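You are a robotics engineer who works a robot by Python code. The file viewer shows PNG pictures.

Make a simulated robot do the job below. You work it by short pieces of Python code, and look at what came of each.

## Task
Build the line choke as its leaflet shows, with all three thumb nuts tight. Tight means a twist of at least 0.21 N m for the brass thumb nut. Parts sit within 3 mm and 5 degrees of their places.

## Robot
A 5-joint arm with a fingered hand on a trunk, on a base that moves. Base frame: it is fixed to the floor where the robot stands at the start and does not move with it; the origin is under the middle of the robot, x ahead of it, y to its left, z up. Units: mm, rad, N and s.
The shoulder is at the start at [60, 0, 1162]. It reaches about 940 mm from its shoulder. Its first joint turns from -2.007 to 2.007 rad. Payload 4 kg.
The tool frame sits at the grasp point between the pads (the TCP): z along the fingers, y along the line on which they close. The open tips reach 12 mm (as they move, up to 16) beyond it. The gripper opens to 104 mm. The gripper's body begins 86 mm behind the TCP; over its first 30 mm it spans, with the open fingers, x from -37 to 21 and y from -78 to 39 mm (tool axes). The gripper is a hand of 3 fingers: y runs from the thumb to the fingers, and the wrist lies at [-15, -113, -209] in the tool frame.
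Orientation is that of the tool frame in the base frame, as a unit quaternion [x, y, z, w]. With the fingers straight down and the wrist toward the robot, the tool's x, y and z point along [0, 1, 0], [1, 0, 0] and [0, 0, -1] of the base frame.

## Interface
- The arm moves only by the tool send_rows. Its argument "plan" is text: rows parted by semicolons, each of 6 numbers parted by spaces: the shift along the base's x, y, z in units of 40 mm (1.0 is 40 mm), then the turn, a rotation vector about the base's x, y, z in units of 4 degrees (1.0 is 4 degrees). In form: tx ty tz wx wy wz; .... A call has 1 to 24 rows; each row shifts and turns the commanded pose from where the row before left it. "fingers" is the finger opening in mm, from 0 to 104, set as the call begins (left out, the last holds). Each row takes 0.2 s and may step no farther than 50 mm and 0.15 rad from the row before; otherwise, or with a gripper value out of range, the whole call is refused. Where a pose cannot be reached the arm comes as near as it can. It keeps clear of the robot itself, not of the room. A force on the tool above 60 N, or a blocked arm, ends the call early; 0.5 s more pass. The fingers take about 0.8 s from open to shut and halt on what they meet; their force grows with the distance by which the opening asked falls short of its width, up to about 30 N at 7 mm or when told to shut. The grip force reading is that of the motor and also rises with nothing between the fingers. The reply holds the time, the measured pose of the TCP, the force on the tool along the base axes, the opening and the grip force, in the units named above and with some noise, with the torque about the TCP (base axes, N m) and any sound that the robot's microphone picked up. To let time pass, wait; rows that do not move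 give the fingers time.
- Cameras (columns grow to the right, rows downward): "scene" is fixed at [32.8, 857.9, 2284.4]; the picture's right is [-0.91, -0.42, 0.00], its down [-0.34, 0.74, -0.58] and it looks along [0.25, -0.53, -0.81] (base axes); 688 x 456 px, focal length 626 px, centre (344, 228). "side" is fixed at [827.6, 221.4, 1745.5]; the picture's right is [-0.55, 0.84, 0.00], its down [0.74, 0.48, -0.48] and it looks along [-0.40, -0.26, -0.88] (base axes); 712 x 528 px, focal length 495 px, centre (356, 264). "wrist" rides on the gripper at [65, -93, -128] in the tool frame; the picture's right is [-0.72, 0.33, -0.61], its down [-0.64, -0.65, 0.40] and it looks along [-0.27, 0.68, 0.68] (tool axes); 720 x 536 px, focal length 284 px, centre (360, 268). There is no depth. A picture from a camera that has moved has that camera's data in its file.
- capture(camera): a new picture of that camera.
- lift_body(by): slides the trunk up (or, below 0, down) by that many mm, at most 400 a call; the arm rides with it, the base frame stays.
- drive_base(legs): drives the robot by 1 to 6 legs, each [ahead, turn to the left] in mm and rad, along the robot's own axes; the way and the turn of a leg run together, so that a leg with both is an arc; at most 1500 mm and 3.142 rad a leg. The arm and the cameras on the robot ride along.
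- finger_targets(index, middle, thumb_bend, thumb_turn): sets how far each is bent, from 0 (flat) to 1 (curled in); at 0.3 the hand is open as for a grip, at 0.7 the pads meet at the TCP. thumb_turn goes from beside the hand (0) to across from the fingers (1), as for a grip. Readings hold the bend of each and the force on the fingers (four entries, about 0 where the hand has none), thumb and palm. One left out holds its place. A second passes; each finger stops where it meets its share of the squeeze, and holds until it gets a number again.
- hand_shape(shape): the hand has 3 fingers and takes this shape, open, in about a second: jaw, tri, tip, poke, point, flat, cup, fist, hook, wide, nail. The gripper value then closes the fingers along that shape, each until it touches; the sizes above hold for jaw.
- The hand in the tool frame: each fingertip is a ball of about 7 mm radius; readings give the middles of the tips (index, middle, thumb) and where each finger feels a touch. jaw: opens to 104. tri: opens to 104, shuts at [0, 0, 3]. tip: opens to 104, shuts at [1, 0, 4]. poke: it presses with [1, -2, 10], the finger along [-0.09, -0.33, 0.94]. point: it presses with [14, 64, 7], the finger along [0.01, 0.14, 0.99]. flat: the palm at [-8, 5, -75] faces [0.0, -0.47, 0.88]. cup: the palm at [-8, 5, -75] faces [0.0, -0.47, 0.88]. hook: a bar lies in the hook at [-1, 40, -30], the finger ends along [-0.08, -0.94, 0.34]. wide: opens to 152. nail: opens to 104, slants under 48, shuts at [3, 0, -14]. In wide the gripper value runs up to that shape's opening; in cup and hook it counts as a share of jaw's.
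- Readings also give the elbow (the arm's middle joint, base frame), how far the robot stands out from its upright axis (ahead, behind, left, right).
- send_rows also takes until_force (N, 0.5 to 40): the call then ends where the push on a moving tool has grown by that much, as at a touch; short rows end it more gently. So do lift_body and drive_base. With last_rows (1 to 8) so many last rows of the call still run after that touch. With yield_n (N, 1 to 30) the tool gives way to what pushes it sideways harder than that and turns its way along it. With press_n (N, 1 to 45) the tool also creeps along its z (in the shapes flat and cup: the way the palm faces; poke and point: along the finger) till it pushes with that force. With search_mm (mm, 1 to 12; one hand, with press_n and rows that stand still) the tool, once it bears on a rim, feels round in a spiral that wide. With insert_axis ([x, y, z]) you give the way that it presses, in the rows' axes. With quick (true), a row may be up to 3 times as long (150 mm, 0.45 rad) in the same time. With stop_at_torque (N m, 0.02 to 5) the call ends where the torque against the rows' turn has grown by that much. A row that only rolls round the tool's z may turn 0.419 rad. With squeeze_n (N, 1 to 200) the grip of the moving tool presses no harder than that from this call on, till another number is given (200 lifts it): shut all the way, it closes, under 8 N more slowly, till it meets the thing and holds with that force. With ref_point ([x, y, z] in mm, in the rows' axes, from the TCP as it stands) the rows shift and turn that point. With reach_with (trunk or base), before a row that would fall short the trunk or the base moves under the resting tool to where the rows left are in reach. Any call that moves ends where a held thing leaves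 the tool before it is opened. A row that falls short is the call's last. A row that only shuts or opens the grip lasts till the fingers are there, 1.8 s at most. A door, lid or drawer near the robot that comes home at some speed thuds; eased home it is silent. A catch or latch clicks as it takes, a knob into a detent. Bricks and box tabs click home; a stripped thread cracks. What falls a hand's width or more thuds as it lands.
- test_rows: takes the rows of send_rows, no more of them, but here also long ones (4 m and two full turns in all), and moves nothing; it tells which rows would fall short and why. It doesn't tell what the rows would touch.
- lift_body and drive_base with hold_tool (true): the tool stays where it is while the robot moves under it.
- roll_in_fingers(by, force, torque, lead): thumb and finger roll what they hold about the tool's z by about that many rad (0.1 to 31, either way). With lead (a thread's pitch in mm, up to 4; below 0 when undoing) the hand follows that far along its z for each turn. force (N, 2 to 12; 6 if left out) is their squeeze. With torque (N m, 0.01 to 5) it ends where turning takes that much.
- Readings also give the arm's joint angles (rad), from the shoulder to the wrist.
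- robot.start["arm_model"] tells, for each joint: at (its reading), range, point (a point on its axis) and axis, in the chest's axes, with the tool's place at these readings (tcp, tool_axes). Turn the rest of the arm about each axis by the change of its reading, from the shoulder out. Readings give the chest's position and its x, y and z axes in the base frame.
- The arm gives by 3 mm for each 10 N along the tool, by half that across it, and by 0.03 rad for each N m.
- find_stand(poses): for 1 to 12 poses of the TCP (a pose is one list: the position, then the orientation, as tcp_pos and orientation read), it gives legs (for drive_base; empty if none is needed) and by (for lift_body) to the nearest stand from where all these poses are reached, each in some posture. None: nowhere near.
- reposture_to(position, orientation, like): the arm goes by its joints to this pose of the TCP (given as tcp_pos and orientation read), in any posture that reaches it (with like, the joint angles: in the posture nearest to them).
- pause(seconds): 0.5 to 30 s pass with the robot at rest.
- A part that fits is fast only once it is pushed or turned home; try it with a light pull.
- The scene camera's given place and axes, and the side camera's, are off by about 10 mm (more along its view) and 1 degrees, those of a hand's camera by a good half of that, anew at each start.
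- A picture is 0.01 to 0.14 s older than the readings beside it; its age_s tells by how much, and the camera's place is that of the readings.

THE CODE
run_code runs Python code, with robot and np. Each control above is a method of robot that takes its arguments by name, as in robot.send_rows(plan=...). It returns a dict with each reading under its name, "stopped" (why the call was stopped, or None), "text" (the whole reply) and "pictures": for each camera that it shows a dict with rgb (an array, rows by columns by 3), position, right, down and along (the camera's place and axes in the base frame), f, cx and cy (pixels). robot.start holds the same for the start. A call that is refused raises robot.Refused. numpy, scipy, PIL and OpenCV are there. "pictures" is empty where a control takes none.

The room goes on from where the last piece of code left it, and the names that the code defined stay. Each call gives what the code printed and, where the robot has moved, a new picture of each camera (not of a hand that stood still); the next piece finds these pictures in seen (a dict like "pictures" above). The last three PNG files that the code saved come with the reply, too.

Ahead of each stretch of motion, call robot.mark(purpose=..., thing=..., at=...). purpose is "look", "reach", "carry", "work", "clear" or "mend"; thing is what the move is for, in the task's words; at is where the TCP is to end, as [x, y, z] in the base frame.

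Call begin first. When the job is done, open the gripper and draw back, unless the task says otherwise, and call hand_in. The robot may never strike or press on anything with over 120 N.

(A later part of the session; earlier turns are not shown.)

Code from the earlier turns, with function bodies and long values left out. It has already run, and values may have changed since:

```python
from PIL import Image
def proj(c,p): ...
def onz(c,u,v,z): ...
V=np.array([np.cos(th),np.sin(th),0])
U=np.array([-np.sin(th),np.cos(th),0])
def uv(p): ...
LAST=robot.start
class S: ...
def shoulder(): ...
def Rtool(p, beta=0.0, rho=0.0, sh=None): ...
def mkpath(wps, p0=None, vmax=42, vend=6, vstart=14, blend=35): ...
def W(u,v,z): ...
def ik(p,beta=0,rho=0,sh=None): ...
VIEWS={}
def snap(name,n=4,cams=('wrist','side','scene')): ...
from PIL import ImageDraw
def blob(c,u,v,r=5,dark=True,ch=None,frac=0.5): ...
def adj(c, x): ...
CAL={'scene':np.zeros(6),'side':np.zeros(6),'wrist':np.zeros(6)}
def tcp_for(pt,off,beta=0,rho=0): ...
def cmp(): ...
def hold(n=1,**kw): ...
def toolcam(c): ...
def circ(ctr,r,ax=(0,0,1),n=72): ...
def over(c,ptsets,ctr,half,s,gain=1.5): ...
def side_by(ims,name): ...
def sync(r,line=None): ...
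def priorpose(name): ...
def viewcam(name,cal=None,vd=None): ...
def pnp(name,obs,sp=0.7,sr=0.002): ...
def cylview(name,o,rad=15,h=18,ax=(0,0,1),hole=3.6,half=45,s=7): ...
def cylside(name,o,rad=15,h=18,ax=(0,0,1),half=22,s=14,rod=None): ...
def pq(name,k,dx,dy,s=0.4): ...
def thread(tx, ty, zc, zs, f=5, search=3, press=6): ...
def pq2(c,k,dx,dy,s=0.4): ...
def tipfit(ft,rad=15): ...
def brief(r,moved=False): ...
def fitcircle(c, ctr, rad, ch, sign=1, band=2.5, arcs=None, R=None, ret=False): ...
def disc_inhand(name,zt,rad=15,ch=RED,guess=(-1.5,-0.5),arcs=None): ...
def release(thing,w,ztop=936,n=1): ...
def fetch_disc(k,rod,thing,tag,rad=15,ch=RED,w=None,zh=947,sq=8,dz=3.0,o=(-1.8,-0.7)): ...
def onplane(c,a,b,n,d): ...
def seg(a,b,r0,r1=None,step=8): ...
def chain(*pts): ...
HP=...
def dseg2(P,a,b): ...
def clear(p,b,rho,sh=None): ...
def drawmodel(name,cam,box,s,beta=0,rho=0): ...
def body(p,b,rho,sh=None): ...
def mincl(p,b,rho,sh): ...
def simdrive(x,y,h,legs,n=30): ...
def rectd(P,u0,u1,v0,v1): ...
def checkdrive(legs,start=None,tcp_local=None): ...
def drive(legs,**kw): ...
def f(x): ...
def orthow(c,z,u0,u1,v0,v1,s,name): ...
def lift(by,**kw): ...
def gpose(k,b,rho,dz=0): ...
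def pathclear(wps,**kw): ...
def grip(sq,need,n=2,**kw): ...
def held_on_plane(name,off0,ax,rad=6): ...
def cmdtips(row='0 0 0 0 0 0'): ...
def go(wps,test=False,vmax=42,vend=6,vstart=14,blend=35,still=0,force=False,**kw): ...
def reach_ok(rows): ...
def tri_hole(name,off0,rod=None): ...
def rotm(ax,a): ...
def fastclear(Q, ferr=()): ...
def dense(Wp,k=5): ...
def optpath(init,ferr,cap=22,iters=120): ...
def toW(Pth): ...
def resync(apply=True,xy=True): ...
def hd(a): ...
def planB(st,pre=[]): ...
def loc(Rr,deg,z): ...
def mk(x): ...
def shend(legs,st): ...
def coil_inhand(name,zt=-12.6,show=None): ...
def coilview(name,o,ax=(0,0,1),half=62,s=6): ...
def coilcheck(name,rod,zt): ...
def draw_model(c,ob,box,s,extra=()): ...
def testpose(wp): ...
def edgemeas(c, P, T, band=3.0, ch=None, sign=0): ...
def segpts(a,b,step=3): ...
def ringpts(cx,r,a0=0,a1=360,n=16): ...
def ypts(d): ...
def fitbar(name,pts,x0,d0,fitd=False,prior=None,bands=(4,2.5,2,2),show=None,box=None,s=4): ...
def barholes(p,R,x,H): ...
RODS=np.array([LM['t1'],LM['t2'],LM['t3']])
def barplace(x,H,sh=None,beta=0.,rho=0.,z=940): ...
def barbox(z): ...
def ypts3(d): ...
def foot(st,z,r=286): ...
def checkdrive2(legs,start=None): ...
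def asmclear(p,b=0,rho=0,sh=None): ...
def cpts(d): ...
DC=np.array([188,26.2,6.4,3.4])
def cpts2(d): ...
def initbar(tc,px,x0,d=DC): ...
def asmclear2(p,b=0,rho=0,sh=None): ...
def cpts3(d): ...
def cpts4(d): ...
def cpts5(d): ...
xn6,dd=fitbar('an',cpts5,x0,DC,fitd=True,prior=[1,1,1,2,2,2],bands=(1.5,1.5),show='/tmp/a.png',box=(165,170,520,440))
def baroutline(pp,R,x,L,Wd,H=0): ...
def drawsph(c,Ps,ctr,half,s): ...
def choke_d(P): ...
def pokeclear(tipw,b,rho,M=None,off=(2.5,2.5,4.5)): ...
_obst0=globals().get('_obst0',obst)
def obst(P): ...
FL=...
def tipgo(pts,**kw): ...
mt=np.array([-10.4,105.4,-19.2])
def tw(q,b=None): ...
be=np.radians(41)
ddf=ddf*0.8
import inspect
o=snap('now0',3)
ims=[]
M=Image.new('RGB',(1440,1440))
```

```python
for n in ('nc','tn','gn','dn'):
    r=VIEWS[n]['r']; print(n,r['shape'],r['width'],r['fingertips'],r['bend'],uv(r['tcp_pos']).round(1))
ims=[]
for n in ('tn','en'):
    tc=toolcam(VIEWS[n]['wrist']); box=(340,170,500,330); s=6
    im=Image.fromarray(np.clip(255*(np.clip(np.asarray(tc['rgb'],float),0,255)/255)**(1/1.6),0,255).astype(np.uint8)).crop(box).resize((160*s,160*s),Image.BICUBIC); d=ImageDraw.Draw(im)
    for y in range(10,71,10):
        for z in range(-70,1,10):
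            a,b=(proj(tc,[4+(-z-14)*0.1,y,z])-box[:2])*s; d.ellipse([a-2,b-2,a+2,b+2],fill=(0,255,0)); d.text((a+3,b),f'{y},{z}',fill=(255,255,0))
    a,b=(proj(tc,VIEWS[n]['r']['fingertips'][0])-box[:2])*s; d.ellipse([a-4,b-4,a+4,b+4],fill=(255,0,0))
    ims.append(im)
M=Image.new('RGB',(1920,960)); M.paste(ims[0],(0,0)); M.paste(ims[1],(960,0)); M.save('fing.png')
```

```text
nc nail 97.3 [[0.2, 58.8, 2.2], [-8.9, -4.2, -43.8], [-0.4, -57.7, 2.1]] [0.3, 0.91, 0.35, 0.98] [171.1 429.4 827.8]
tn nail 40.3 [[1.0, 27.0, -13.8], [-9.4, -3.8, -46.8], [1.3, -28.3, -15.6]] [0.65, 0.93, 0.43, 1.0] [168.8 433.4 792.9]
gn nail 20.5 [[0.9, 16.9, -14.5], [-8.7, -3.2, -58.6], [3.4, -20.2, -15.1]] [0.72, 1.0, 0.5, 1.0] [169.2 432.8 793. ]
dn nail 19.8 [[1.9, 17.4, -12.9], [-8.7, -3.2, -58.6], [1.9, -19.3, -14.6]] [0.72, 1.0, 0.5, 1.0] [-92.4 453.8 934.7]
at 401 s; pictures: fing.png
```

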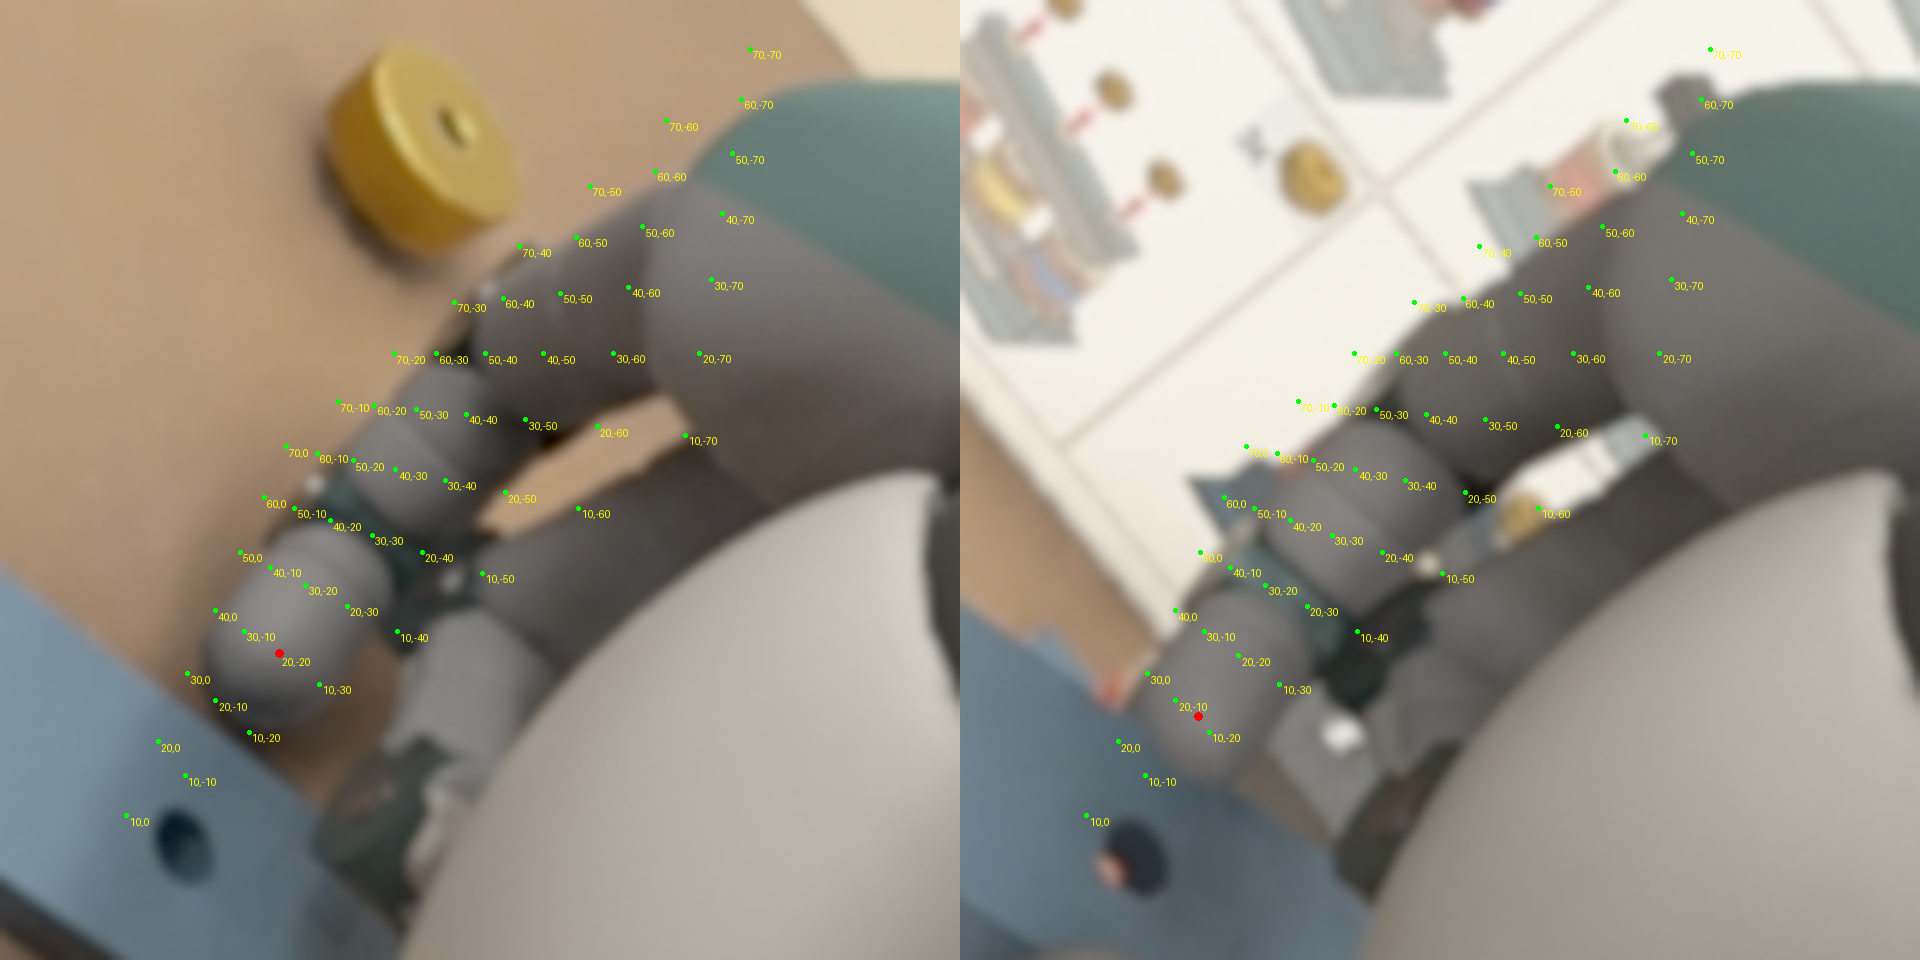

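```python
print(uv(S.p))
b1=np.radians(30)
wps=[tw((182.2,548.5,811)),tw((180,546,830)),tw((165,545,866),b1)]
print([uv(w[:3]).round(1) for w in wps])
for w in wps:
    p=np.array(w[:3]); R=Rtool(p,w[3],0)
    Pw=np.vstack([np.c_[p+P[:,:3]@R.T,P[:,3]] for P in FL.values()])
    print({k:round(float(x.min()),1) for k,x in choke_d(Pw).items()}, ik(p,w[3],0)['D'])
ok=go(wps,test=True,blend=10)
if ok:
    robot.mark(purpose='mend',thing='clamp bar',at=list(map(float,wps[-1][:3])))
    r=go(wps,blend=10,vstart=6,vend=10)
    r=robot.hand_shape(shape='nail'); brief(r); print(r['fingertips'])
```

```text
[162.93 454.88 863.26]
[array([164.2, 459.4, 865.7]), array([162.1, 456.8, 884.7]), array([146.6, 447.1, 902.1])]
{'yoke': 91.0, 'rail': 102.1, 'coil': 94.3, 'rod': 106.3, 'leaf': 31.7} 638.318595484671
{'yoke': 94.1, 'rail': 102.5, 'coil': 99.8, 'rod': 107.7, 'leaf': 40.9} 632.5006006728721
{'yoke': 86.3, 'rail': 96.4, 'coil': 88.3, 'rod': 92.9, 'leaf': 59.5} 570.627029515413
5 rows ok
t 402.5 tcp [467.7, 0.1, 901.2] cmd [470.5   0.4 902.1] F [0.5, 0.0, -0.2] T [0.0, 0.0, -0.05] w 96.1 g 0.0 [0.1, 0.0, 0.0, 0.1, 0.0, 0.1]
   > stops so far: 1
t 403.4 tcp [467.6, 0.2, 901.2] cmd [470.5   0.4 902.1] F [-0.9, 0.0, -0.4] T [-0.04, -0.01, -0.02] w 99.4 g 0.1 [0.1, 0.0, 0.1, 0.0, 0.0, 0.0]
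   > stops so far: 1
[[0.1, 57.6, 2.7], [-8.6, -3.4, -44.9], [7.3, -51.7, 3.6]]
at 403 s; pictures: scene, wrist, side
```

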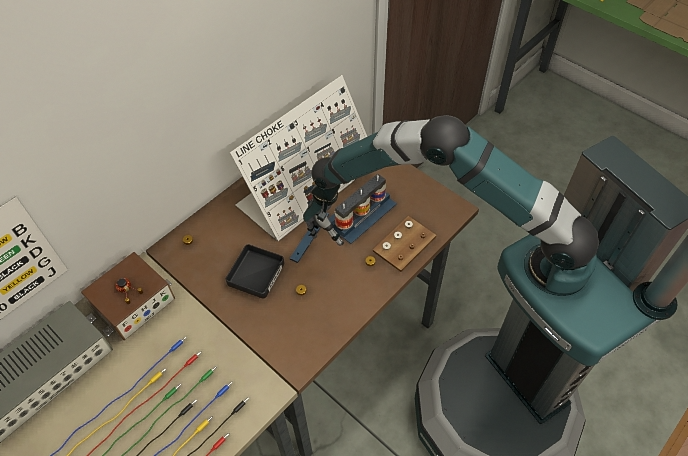

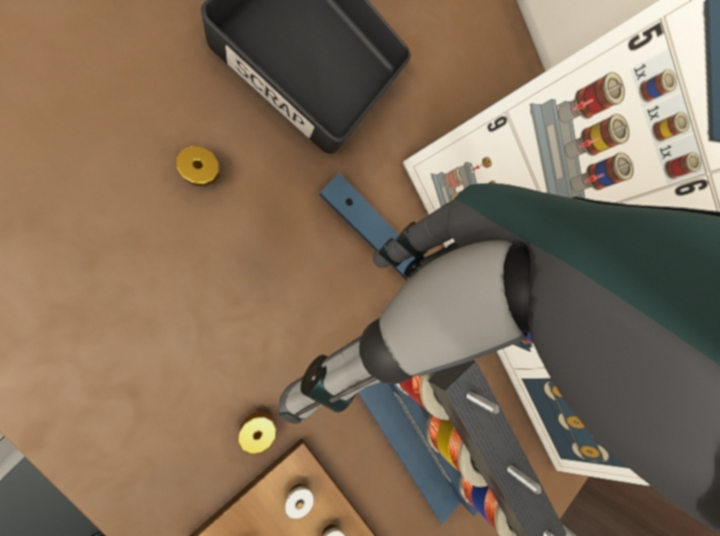

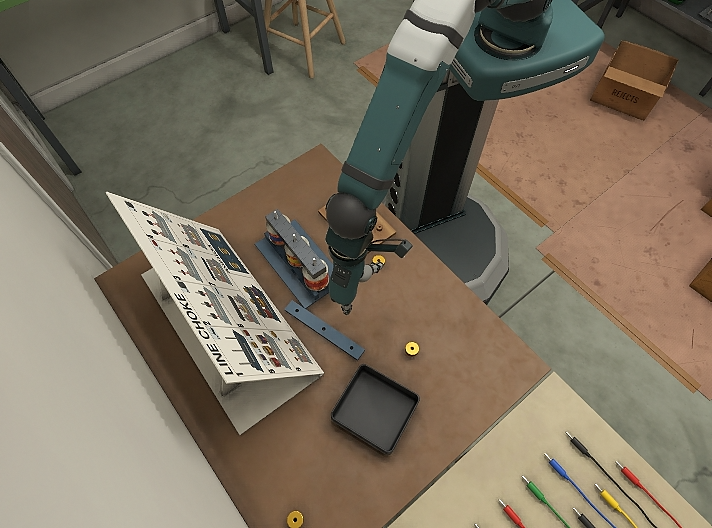

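```python
o=snap('nb0',4,('wrist','side'))
cs=adj(o['side'],CAL['side']); cw,pp,Rr=viewcam('nb0')
hs=[]
for g in [(207.6,519),(139.8,537.5),(72.2,556)]:
    q=proj(cs,W(*g,807.5)); b=blob(cs,*q,r=3.5,dark=True); hs.append(onz(cs,*b,807.0)); print(uv(hs[-1]).round(1))
q=proj(cw,W(207.6,519,807.5)); b=blob(cw,*q,r=6,dark=True); print('wrist h3',uv(onz(cw,*b,807.3)).round(1))
hm=np.mean(hs,0); print(uv(hm), np.degrees(np.arctan2((hs[0]-hs[2])@V,(hs[0]-hs[2])@U)))
dxy=S.p-pp; print('S.p-pp',dxy)
pt=tcp_for(np.r_[hm[:2],806],(3,-1.0,-13),0,0); R=Rtool(pt); print(uv(pt), np.degrees(np.arctan2(R[:,0]@V,R[:,0]@U)))
wps=[(*W(146,505,872),np.radians(10),0),(pt[0]+dxy[0],pt[1]+dxy[1],835,0,0),(pt[0]+dxy[0],pt[1]+dxy[1],808,0,0)]
pathclear(wps,blend=25); go(wps,test=True,blend=25)
for q in mkpath(wps,blend=25,vmax=30):
    R=Rtool(q[:3],q[3],q[4]); Pw=np.vstack([np.c_[q[:3]+P[:,:3]@R.T,P[:,3]] for P in HP.values()])
    print(uv(q[:3]).round(),round(np.degrees(q[3])),{k:round(float(x.min()),1) for k,x in choke_d(Pw).items()})
```

```text
[207.1 518.1 807. ]
[139.4 537.  807. ]
[ 72.2 555.9 807. ]
wrist h3 [207.  519.7 807.3]
[139.59 536.99 807.  ] -15.66085638919852
S.p-pp [1.71 0.82 0.14]
[136.91 538.67 793.  ] -13.628554664629139
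min ((6.6, 'fing-leaf'), [138.0, 540.0, 808.0], 565) D 551 569
8 rows ok
[146. 455. 898.] 27 {'yoke': 67.0, 'rail': 77.5, 'coil': 58.1, 'rod': 82.7, 'leaf': 105.7}
[146. 472. 889.] 21 {'yoke': 64.9, 'rail': 74.0, 'coil': 59.0, 'rod': 84.0, 'leaf': 91.5}
[146. 490. 880.] 15 {'yoke': 61.8, 'rail': 71.1, 'coil': 56.6, 'rod': 80.5, 'leaf': 76.8}
[145. 508. 868.] 9 {'yoke': 60.4, 'rail': 66.1, 'coil': 51.5, 'rod': 76.5, 'leaf': 60.6}
[142. 524. 852.] 4 {'yoke': 57.1, 'rail': 54.7, 'coil': 47.8, 'rod': 70.3, 'leaf': 40.5}
[138. 539. 831.] 0 {'yoke': 51.3, 'rail': 47.8, 'coil': 45.6, 'rod': 47.7, 'leaf': 18.6}
[138. 540. 814.] 0 {'yoke': 40.3, 'rail': 46.9, 'coil': 44.1, 'rod': 35.2, 'leaf': 9.2}
[138. 540. 808.] 0 {'yoke': 35.4, 'rail': 46.7, 'coil': 43.5, 'rod': 31.8, 'leaf': 6.6}
at 403 s; pictures: scene, wrist, side
```

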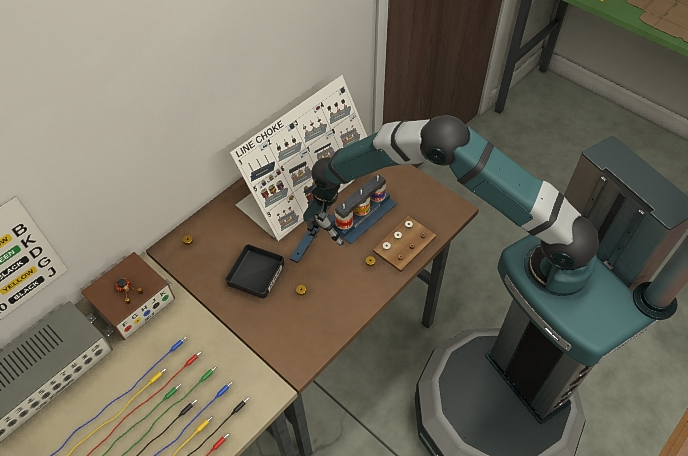

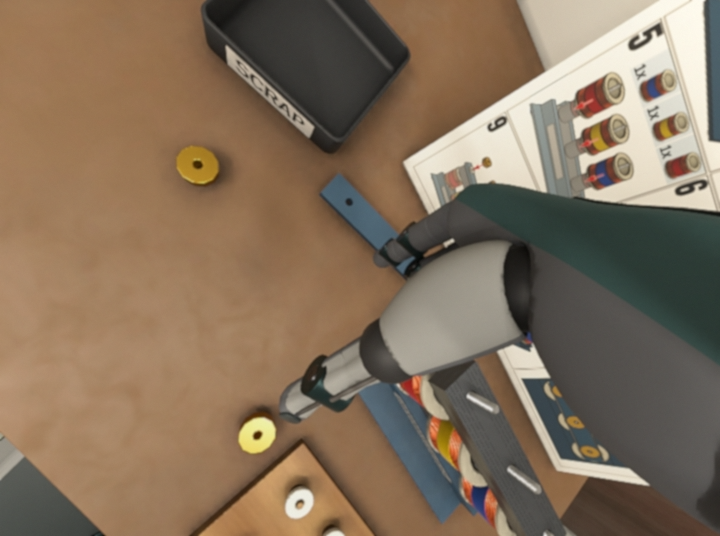

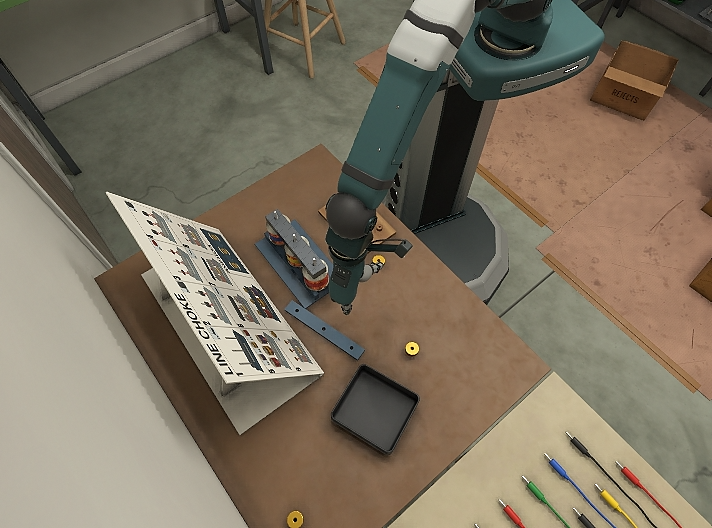

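```python
NK={'idx':np.vstack([seg(np.array([1,27,-14.]),np.array([4,38,-24.]),7,8,step=5),seg(np.array([4,38,-24.]),np.array([8,43,-45.]),8,9,step=5),seg(np.array([8,43,-45.]),np.array([10,24,-82.]),9,13,step=5)])}
for z in (808,793):
    p=np.r_[pt[:2],z]; R=Rtool(p); Pw=np.c_[p+NK['idx'][:,:3]@R.T,NK['idx'][:,3]]; print(z,round(float(obst(Pw)['leaf'].min()),1))
    Pw=np.vstack([np.c_[p+HP[k][:,:3]@R.T,HP[k][:,3]] for k in ('palm','roll','wrist','cam')]); print({k:round(float(x.min()),1) for k,x in choke_d(Pw).items()})
wps=[(*W(146,505,872),np.radians(10),0),(pt[0]+0.5*dxy[0],pt[1]+0.5*dxy[1],835,0,0),(pt[0]+0.5*dxy[0],pt[1]+0.5*dxy[1],806,0,0)]
robot.mark(purpose='reach',thing='clamp bar',at=[float(pt[0]),float(pt[1]),793.])
r=go(wps,blend=25,vmax=30,fingers=38,squeeze_n=14,still=1)
o=snap('nb1',4,('wrist','side')); cw,pp,Rr=viewcam('nb1'); print(uv(pp),S.p-pp, r['fingertips'])
tc=toolcam(o['wrist']); zt=pp[2]-807.4
for g in (3,73):
    q=proj(tc,[g,-1-2.4*(g>50),zt]); b=blob(tc,*q,r=8 if g>50 else 6,dark=True); print(q,b,onz(tc,*b,zt))
Image.fromarray(np.clip(o['wrist']['rgb'],0,255).astype(np.uint8)).crop((150,100,550,500)).resize((1000,1000),Image.BICUBIC).save('w.png')
```

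```text
808 16.9
{'yoke': 34.7, 'rail': 80.2, 'coil': 50.4, 'rod': 30.9, 'leaf': 52.2}
793 9.3
{'yoke': 22.8, 'rail': 68.2, 'coil': 37.4, 'rod': 23.9, 'leaf': 44.7}
t 405.4 tcp [552.4, -37.3, 805.8] cmd [555.4 -36.8 806. ] F [-0.8, 0.2, -0.1] T [0.01, -0.03, 0.02] w 37.4 g 0.0 [0.0, 0.0, 0.0, 0.0, 0.0, 0.0]
   > stops so far: 1
[136.31 537.47 806.17] [ 2.18  0.61 -0.17] [[1.7, 25.7, -13.5], [-8.9, -2.8, -48.5], [0.8, -25.9, -15.2]]
[355.54 319.62] (356.9014303116213, 315.8438150178588) [ 3.15  1.6  -1.23]
[248.8  237.56] (251.3405723659169, 232.96163815276634) [73.69 -0.34 -1.23]
at 405 s; pictures: scene, wrist, side, w.png
```

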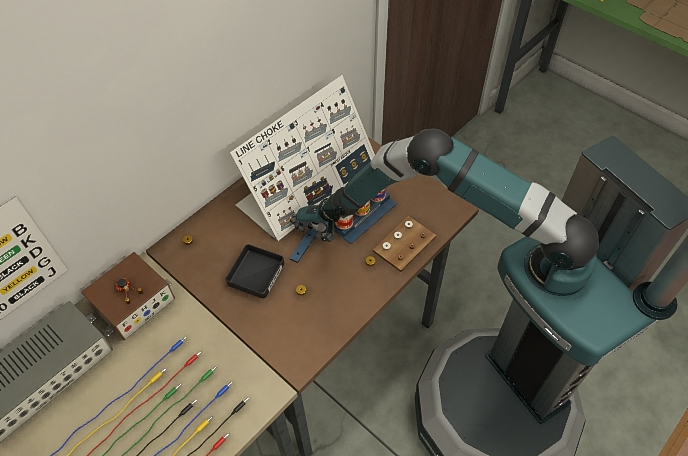

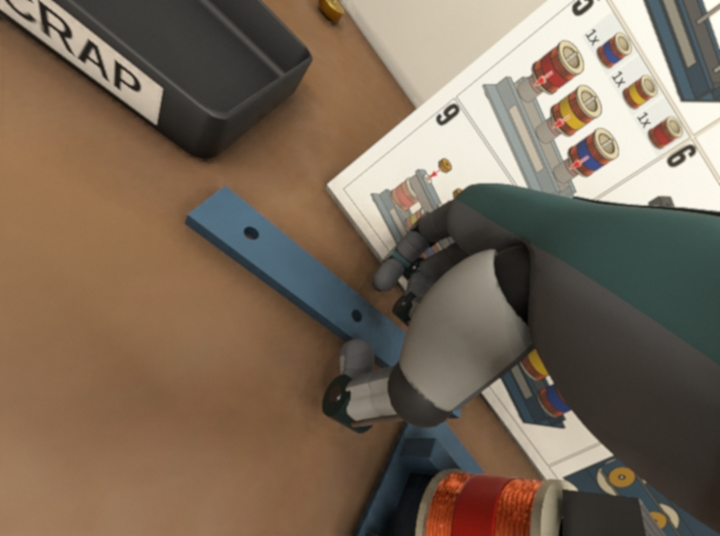

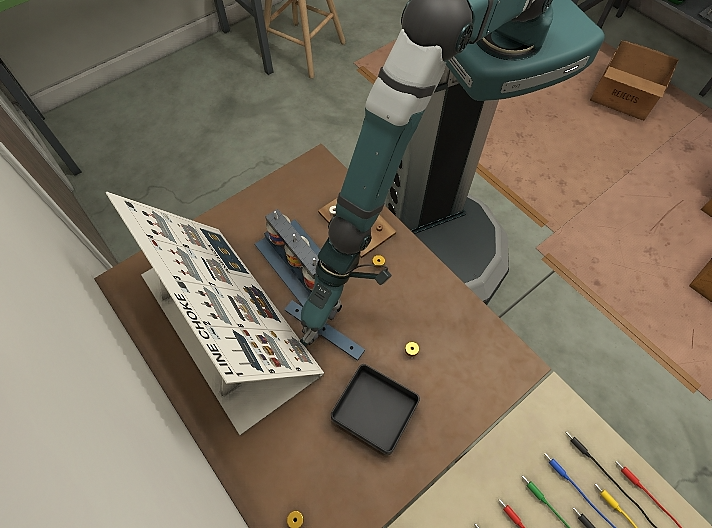

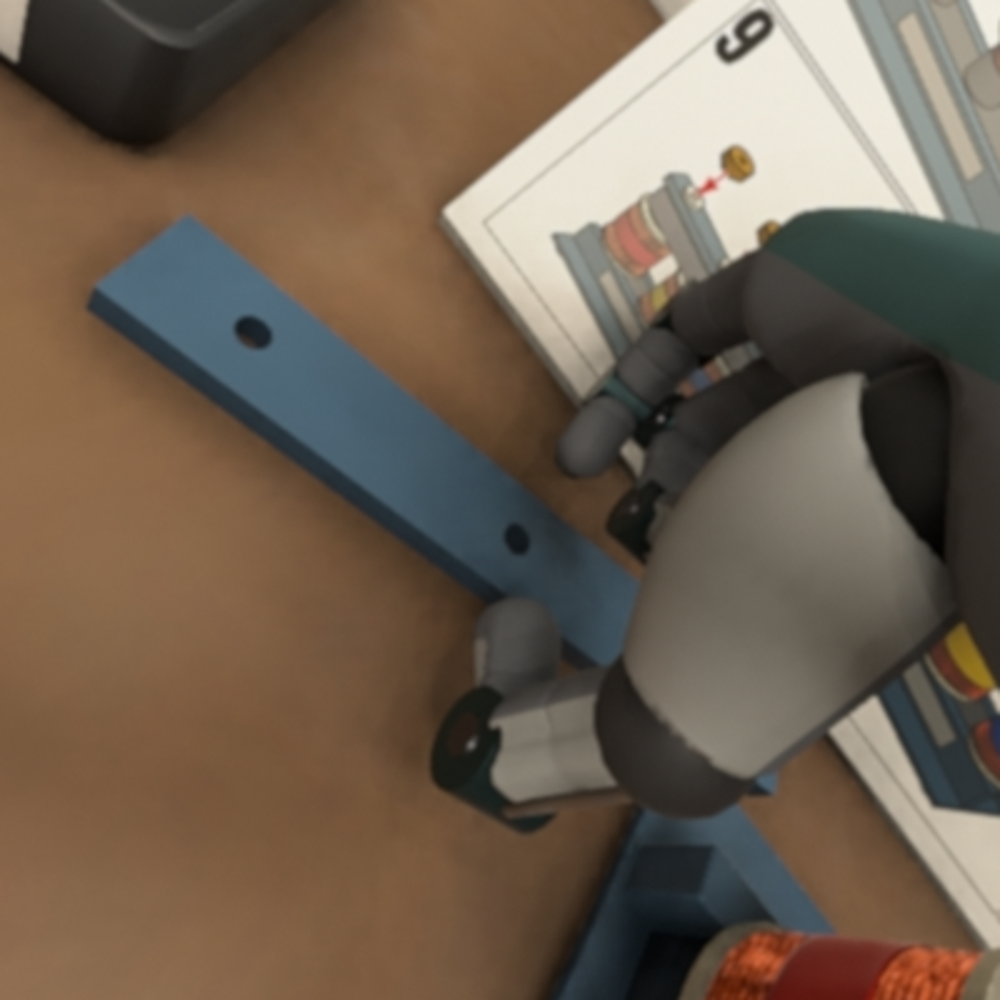

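```python
t=S.p+S.R@np.array([0.3,2.0,0])
r=go([(t[0],t[1],801),(t[0],t[1],797)],vmax=6,vstart=5,vend=3,blend=3)
r=go([(t[0],t[1],789)],vmax=2.5,vstart=2.5,vend=2,until_force=3)
print(r['stopped'], r['fingertips'])
if r['tcp_pos'][2]<794.6:
    r=hold(9,fingers=0,squeeze_n=14,press_n=4); print(r['fingertips'],r['text'][-300:])
o=snap('nb2',4,('wrist','side'))
Image.fromarray(np.clip(o['wrist']['rgb'],0,255).astype(np.uint8)).crop((150,100,550,500)).resize((1000,1000),Image.BICUBIC).save('w.png')
```

```text
t 406.4 tcp [556.0, -36.7, 795.8] cmd [557.4 -36.7 797. ] F [0.9, 0.3, 0.3] T [0.01, -0.01, 0.02] w 37.4 g 0.0 [0.1, 0.1, 0.0, 0.0, 0.1, 0.0]
   > stops so far: 1
t 407.7 tcp [556.2, -36.2, 793.7] cmd [557.4 -36.7 793.7] F [0.3, 0.5, 1.3] T [0.03, -0.07, 0.01] w 37.4 g 0.0 [1.6, 0.1, 0.0, 0.0, 0.1, 0.0]
   > touch: [[5.9, 22.7, -6.0], -, -]
   > stops so far: 1
   > stopped in row 4: the force on the tool changed by as much as was asked; the commanded pose now lies on the row's line, as far along as the tool got
stopped in row 4: the force on the tool changed by as much as was asked; the commanded pose now lies on the row's line, as far along as the tool got [[1.0, 25.7, -13.9], [-8.9, -2.8, -48.5], [0.8, -25.9, -15.2]]
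t 410.9 tcp [556.3, -36.7, 796.5] cmd [557.4 -36.7 793.7] F [-0.8, -0.8, 3.9] T [0.0, 0.03, 0.04] w 17.8 g 14.6 [14.5, 0.0, 0.0, 0.0, 15.9, 0.1]
   > mean force: [-1.36, -0.77, 5.06]
   > touch: [[-1.2, 12.3, -8.6], -, [-0.2, -14.0, -7.2]]
   > stops so far: 1
[[2.7, 15.6, -13.6], [-9.1, -1.8, -58.7], [3.2, -19.0, -13.7]] ol's z of: [0.0, 0.0]
trunk travel left (down, up): [-714.0, 276.0]
robot x, y, heading: [-123.7, -51.4, 0.983]
stands out: [429.0, 286.0, 326.0, 610.0]
chest position: [-123.9, -51.8, 1201.1]
chest axes: [[0.5555, 0.8315, 0.0003], [-0.8315, 0.5555, -0.0003], [-0.0004, -0.0001, 1.0]]
stops so far: 1
at 411 s; pictures: scene, wrist, side, w.png
```

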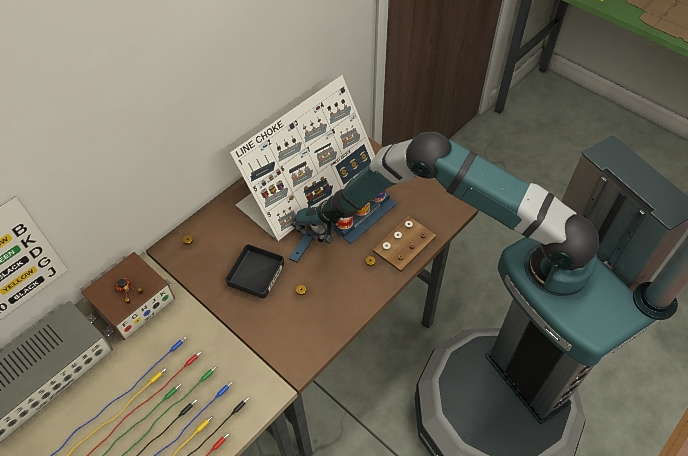

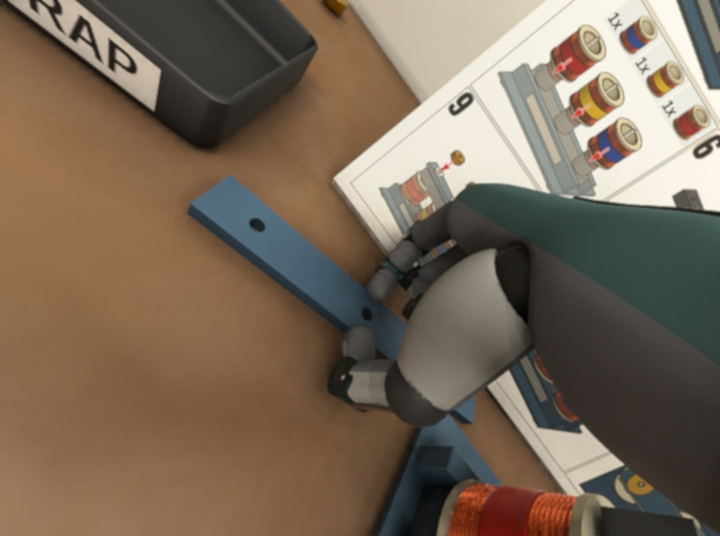

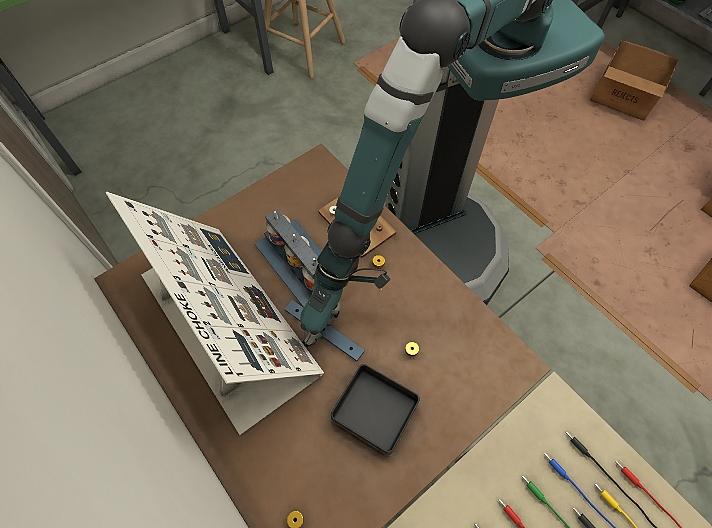

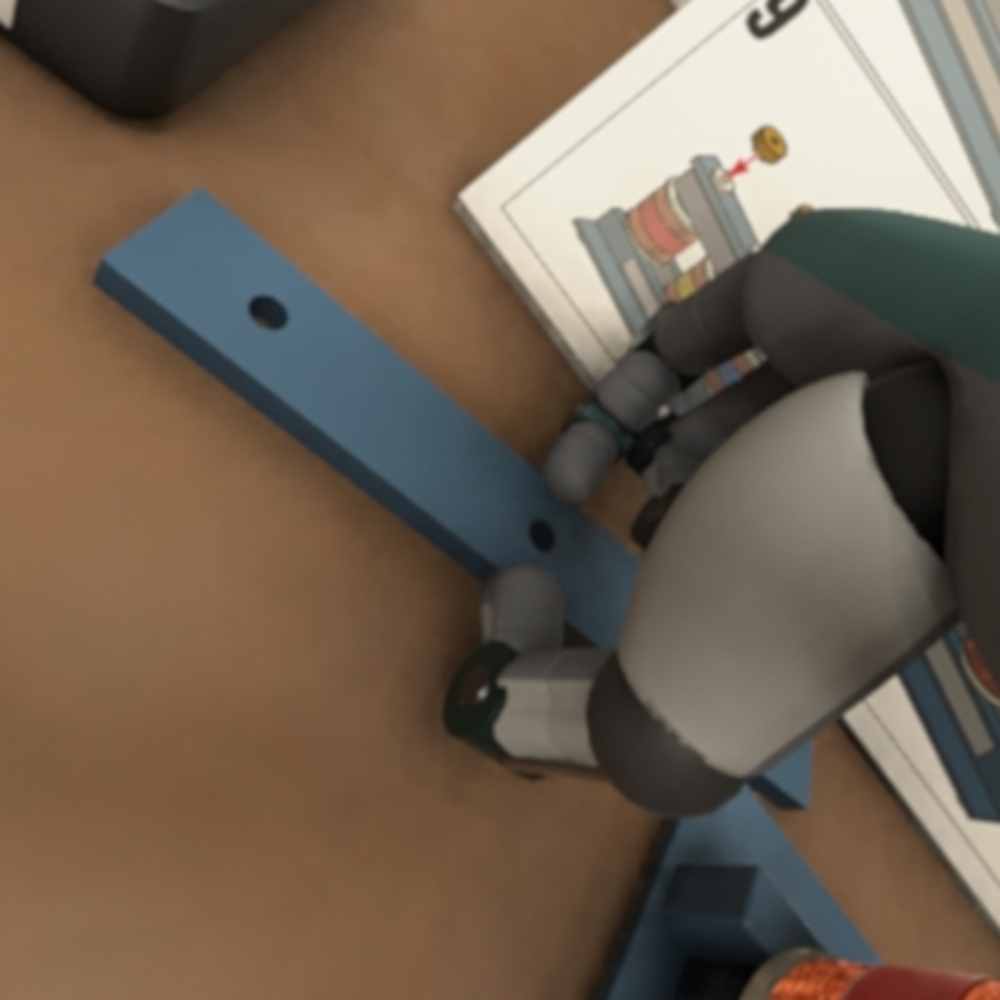

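```python
for n in ('tn','gn','ln','dn','en','an','nb2'):
    r_=VIEWS[n]['r']; print(n, r_['tcp_pos'][2], r_.get('touch'), r_['fingertips'][0], r_['fingertips'][2], r_['width'], r_['bend'])
print(uv(S.p)); resync(apply=False)
tc=toolcam(VIEWS['nb2']['wrist'])
px={'fl':(150+200/2.5,100+190/2.5),'nl':(150+102/2.5,100+261/2.5),'h3':(150+268/2.5,100+312/2.5),'h2':(150+541/2.5,100+535/2.5),'nr':(150+812/2.5,100+795/2.5)}
px.pop('nr')
x0=initbar(tc,px,np.array([3,-0.8,-11,0,0,-1.6])); print(x0)
xb,db=fitbar('nb2',cpts5,x0,DC,fitd=True,show='fit.png')
```

```text
tn 792.9 [[4.8, 23.3, -6.8], None, None] [1.0, 27.0, -13.8] [1.3, -28.3, -15.6] 40.3 [0.65, 0.93, 0.43, 1.0]
gn 793.0 [[0.1, 12.0, -8.7], None, [0.8, -14.8, -11.9]] [0.9, 16.9, -14.5] [3.4, -20.2, -15.1] 20.5 [0.72, 1.0, 0.5, 1.0]
ln 803.0 [[-0.6, 11.9, -10.8], None, [1.1, -13.9, -9.1]] [1.9, 17.4, -12.9] [3.3, -19.0, -14.5] 19.9 [0.72, 1.0, 0.5, 1.0]
dn 934.7 [[-1.0, 12.0, -8.9], None, [-0.4, -13.9, -10.0]] [1.9, 17.4, -12.9] [1.9, -19.3, -14.6] 19.8 [0.72, 1.0, 0.5, 1.0]
en 933.1 [[-1.4, 12.4, -8.8], None, [1.3, -14.1, -12.5]] [2.6, 17.0, -13.5] [2.6, -18.1, -13.9] 20.1 [0.72, 1.0, 0.5, 1.0]
an 934.6 [[-0.6, 11.0, -8.7], None, [1.0, -13.5, -12.1]] [2.6, 17.0, -13.5] [2.6, -18.1, -13.9] 20.1 [0.72, 1.0, 0.5, 1.0]
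nb2 796.5 [[-1.2, 12.3, -8.6], None, [-0.2, -14.0, -7.2]] [2.7, 15.6, -13.6] [3.2, -19.0, -13.7] 17.8 [0.73, 1.0, 0.5, 1.0]
[138.33 541.23 793.7 ]
cmd offset [-1.39 -0.96 -0.03]
[  3.4   -0.79 -11.13   0.64  -0.49  -0.86]
pose [  3.35  -1.43 -11.64   0.09   0.09  -0.89] dims [188.04  26.3    7.36   3.43] sd [0.6  0.88 1.1  0.77 0.07 0.05] med 0.05147975545171098
at 411 s; pictures: scene, wrist, side, fit.png
```

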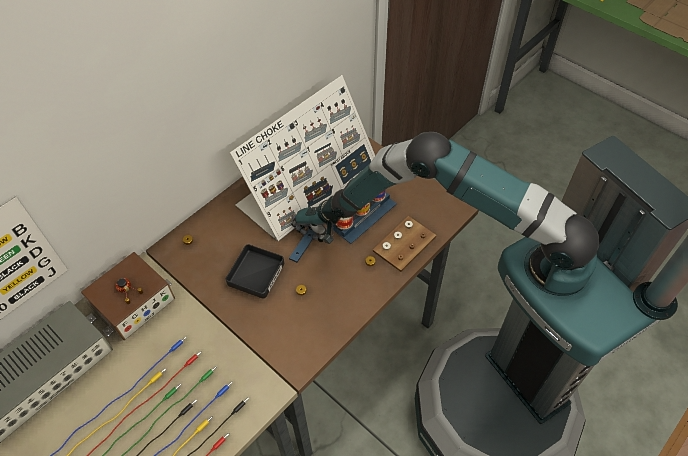

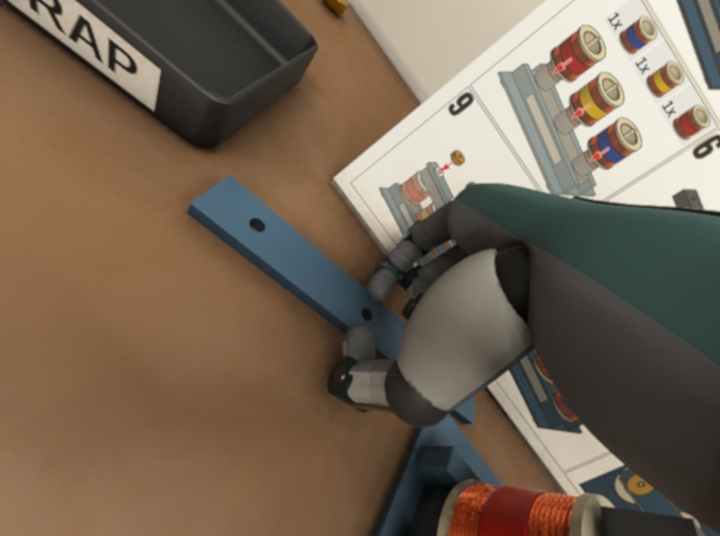

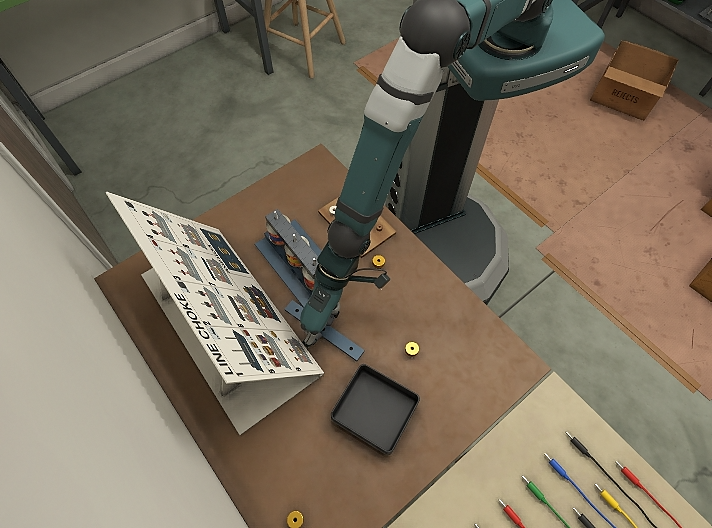

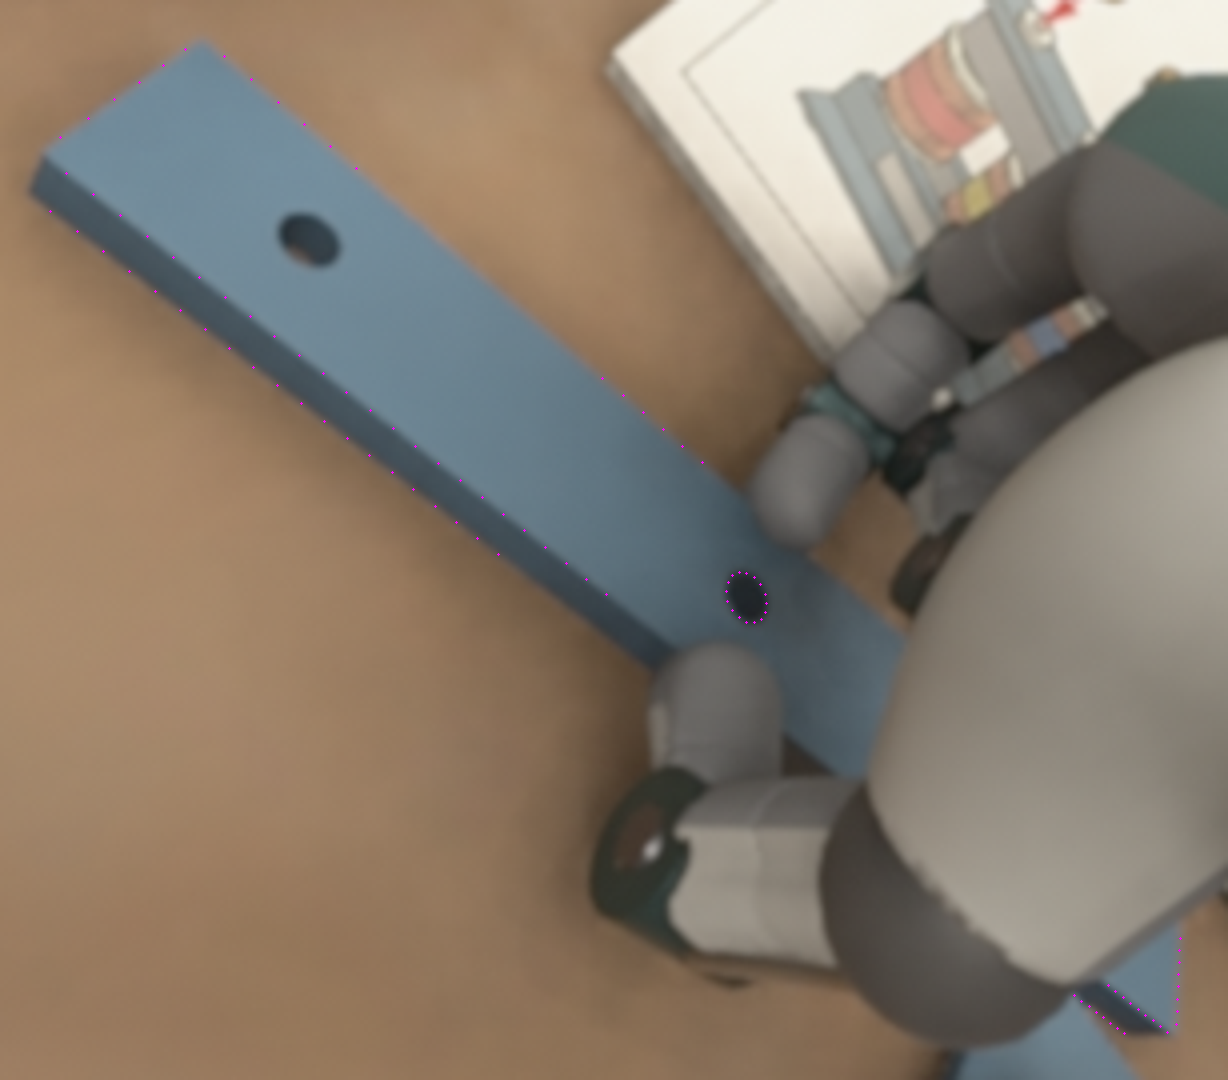

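```python
robot.mark(purpose='carry',thing='clamp bar',at=[float(RODS[1][0]),float(RODS[1][1]),892.])
t=S.p.copy()
r=go([(t[0],t[1],808),(*(t[:2]+U[:2]*3),816)],vmax=7,vstart=4,vend=4,blend=4,still=2)
print(r.get('touch'),r['fingertips'])
o=snap('nb3',4,('wrist','side')); tc=toolcam(o['wrist'])
Image.fromarray(np.clip(o['wrist']['rgb'],0,255).astype(np.uint8)).crop((150,100,550,500)).resize((1000,1000),Image.BICUBIC).save('w.png')
```

```text
t 411.9 tcp [554.3, -38.8, 801.5] cmd [557.4 -36.7 801.5] F [0.3, -0.4, 0.2] T [-0.02, 0.02, 0.02] w 0.0 g 0.1 [1.2, 0.0, 0.0, 0.1, 0.0, 0.0]
   > touch: [[5.0, 3.2, -10.6], -, -]
   > stops so far: 1
   > stopped in row 4: the held thing left the tool; the commanded pose is now the measured one
[[5.0, 3.2, -10.6], None, None] [[4.5, 4.0, -14.3], [-8.5, -4.1, -46.6], [2.7, -9.0, -15.1]]
at 412 s; pictures: scene, wrist, side, w.png
```

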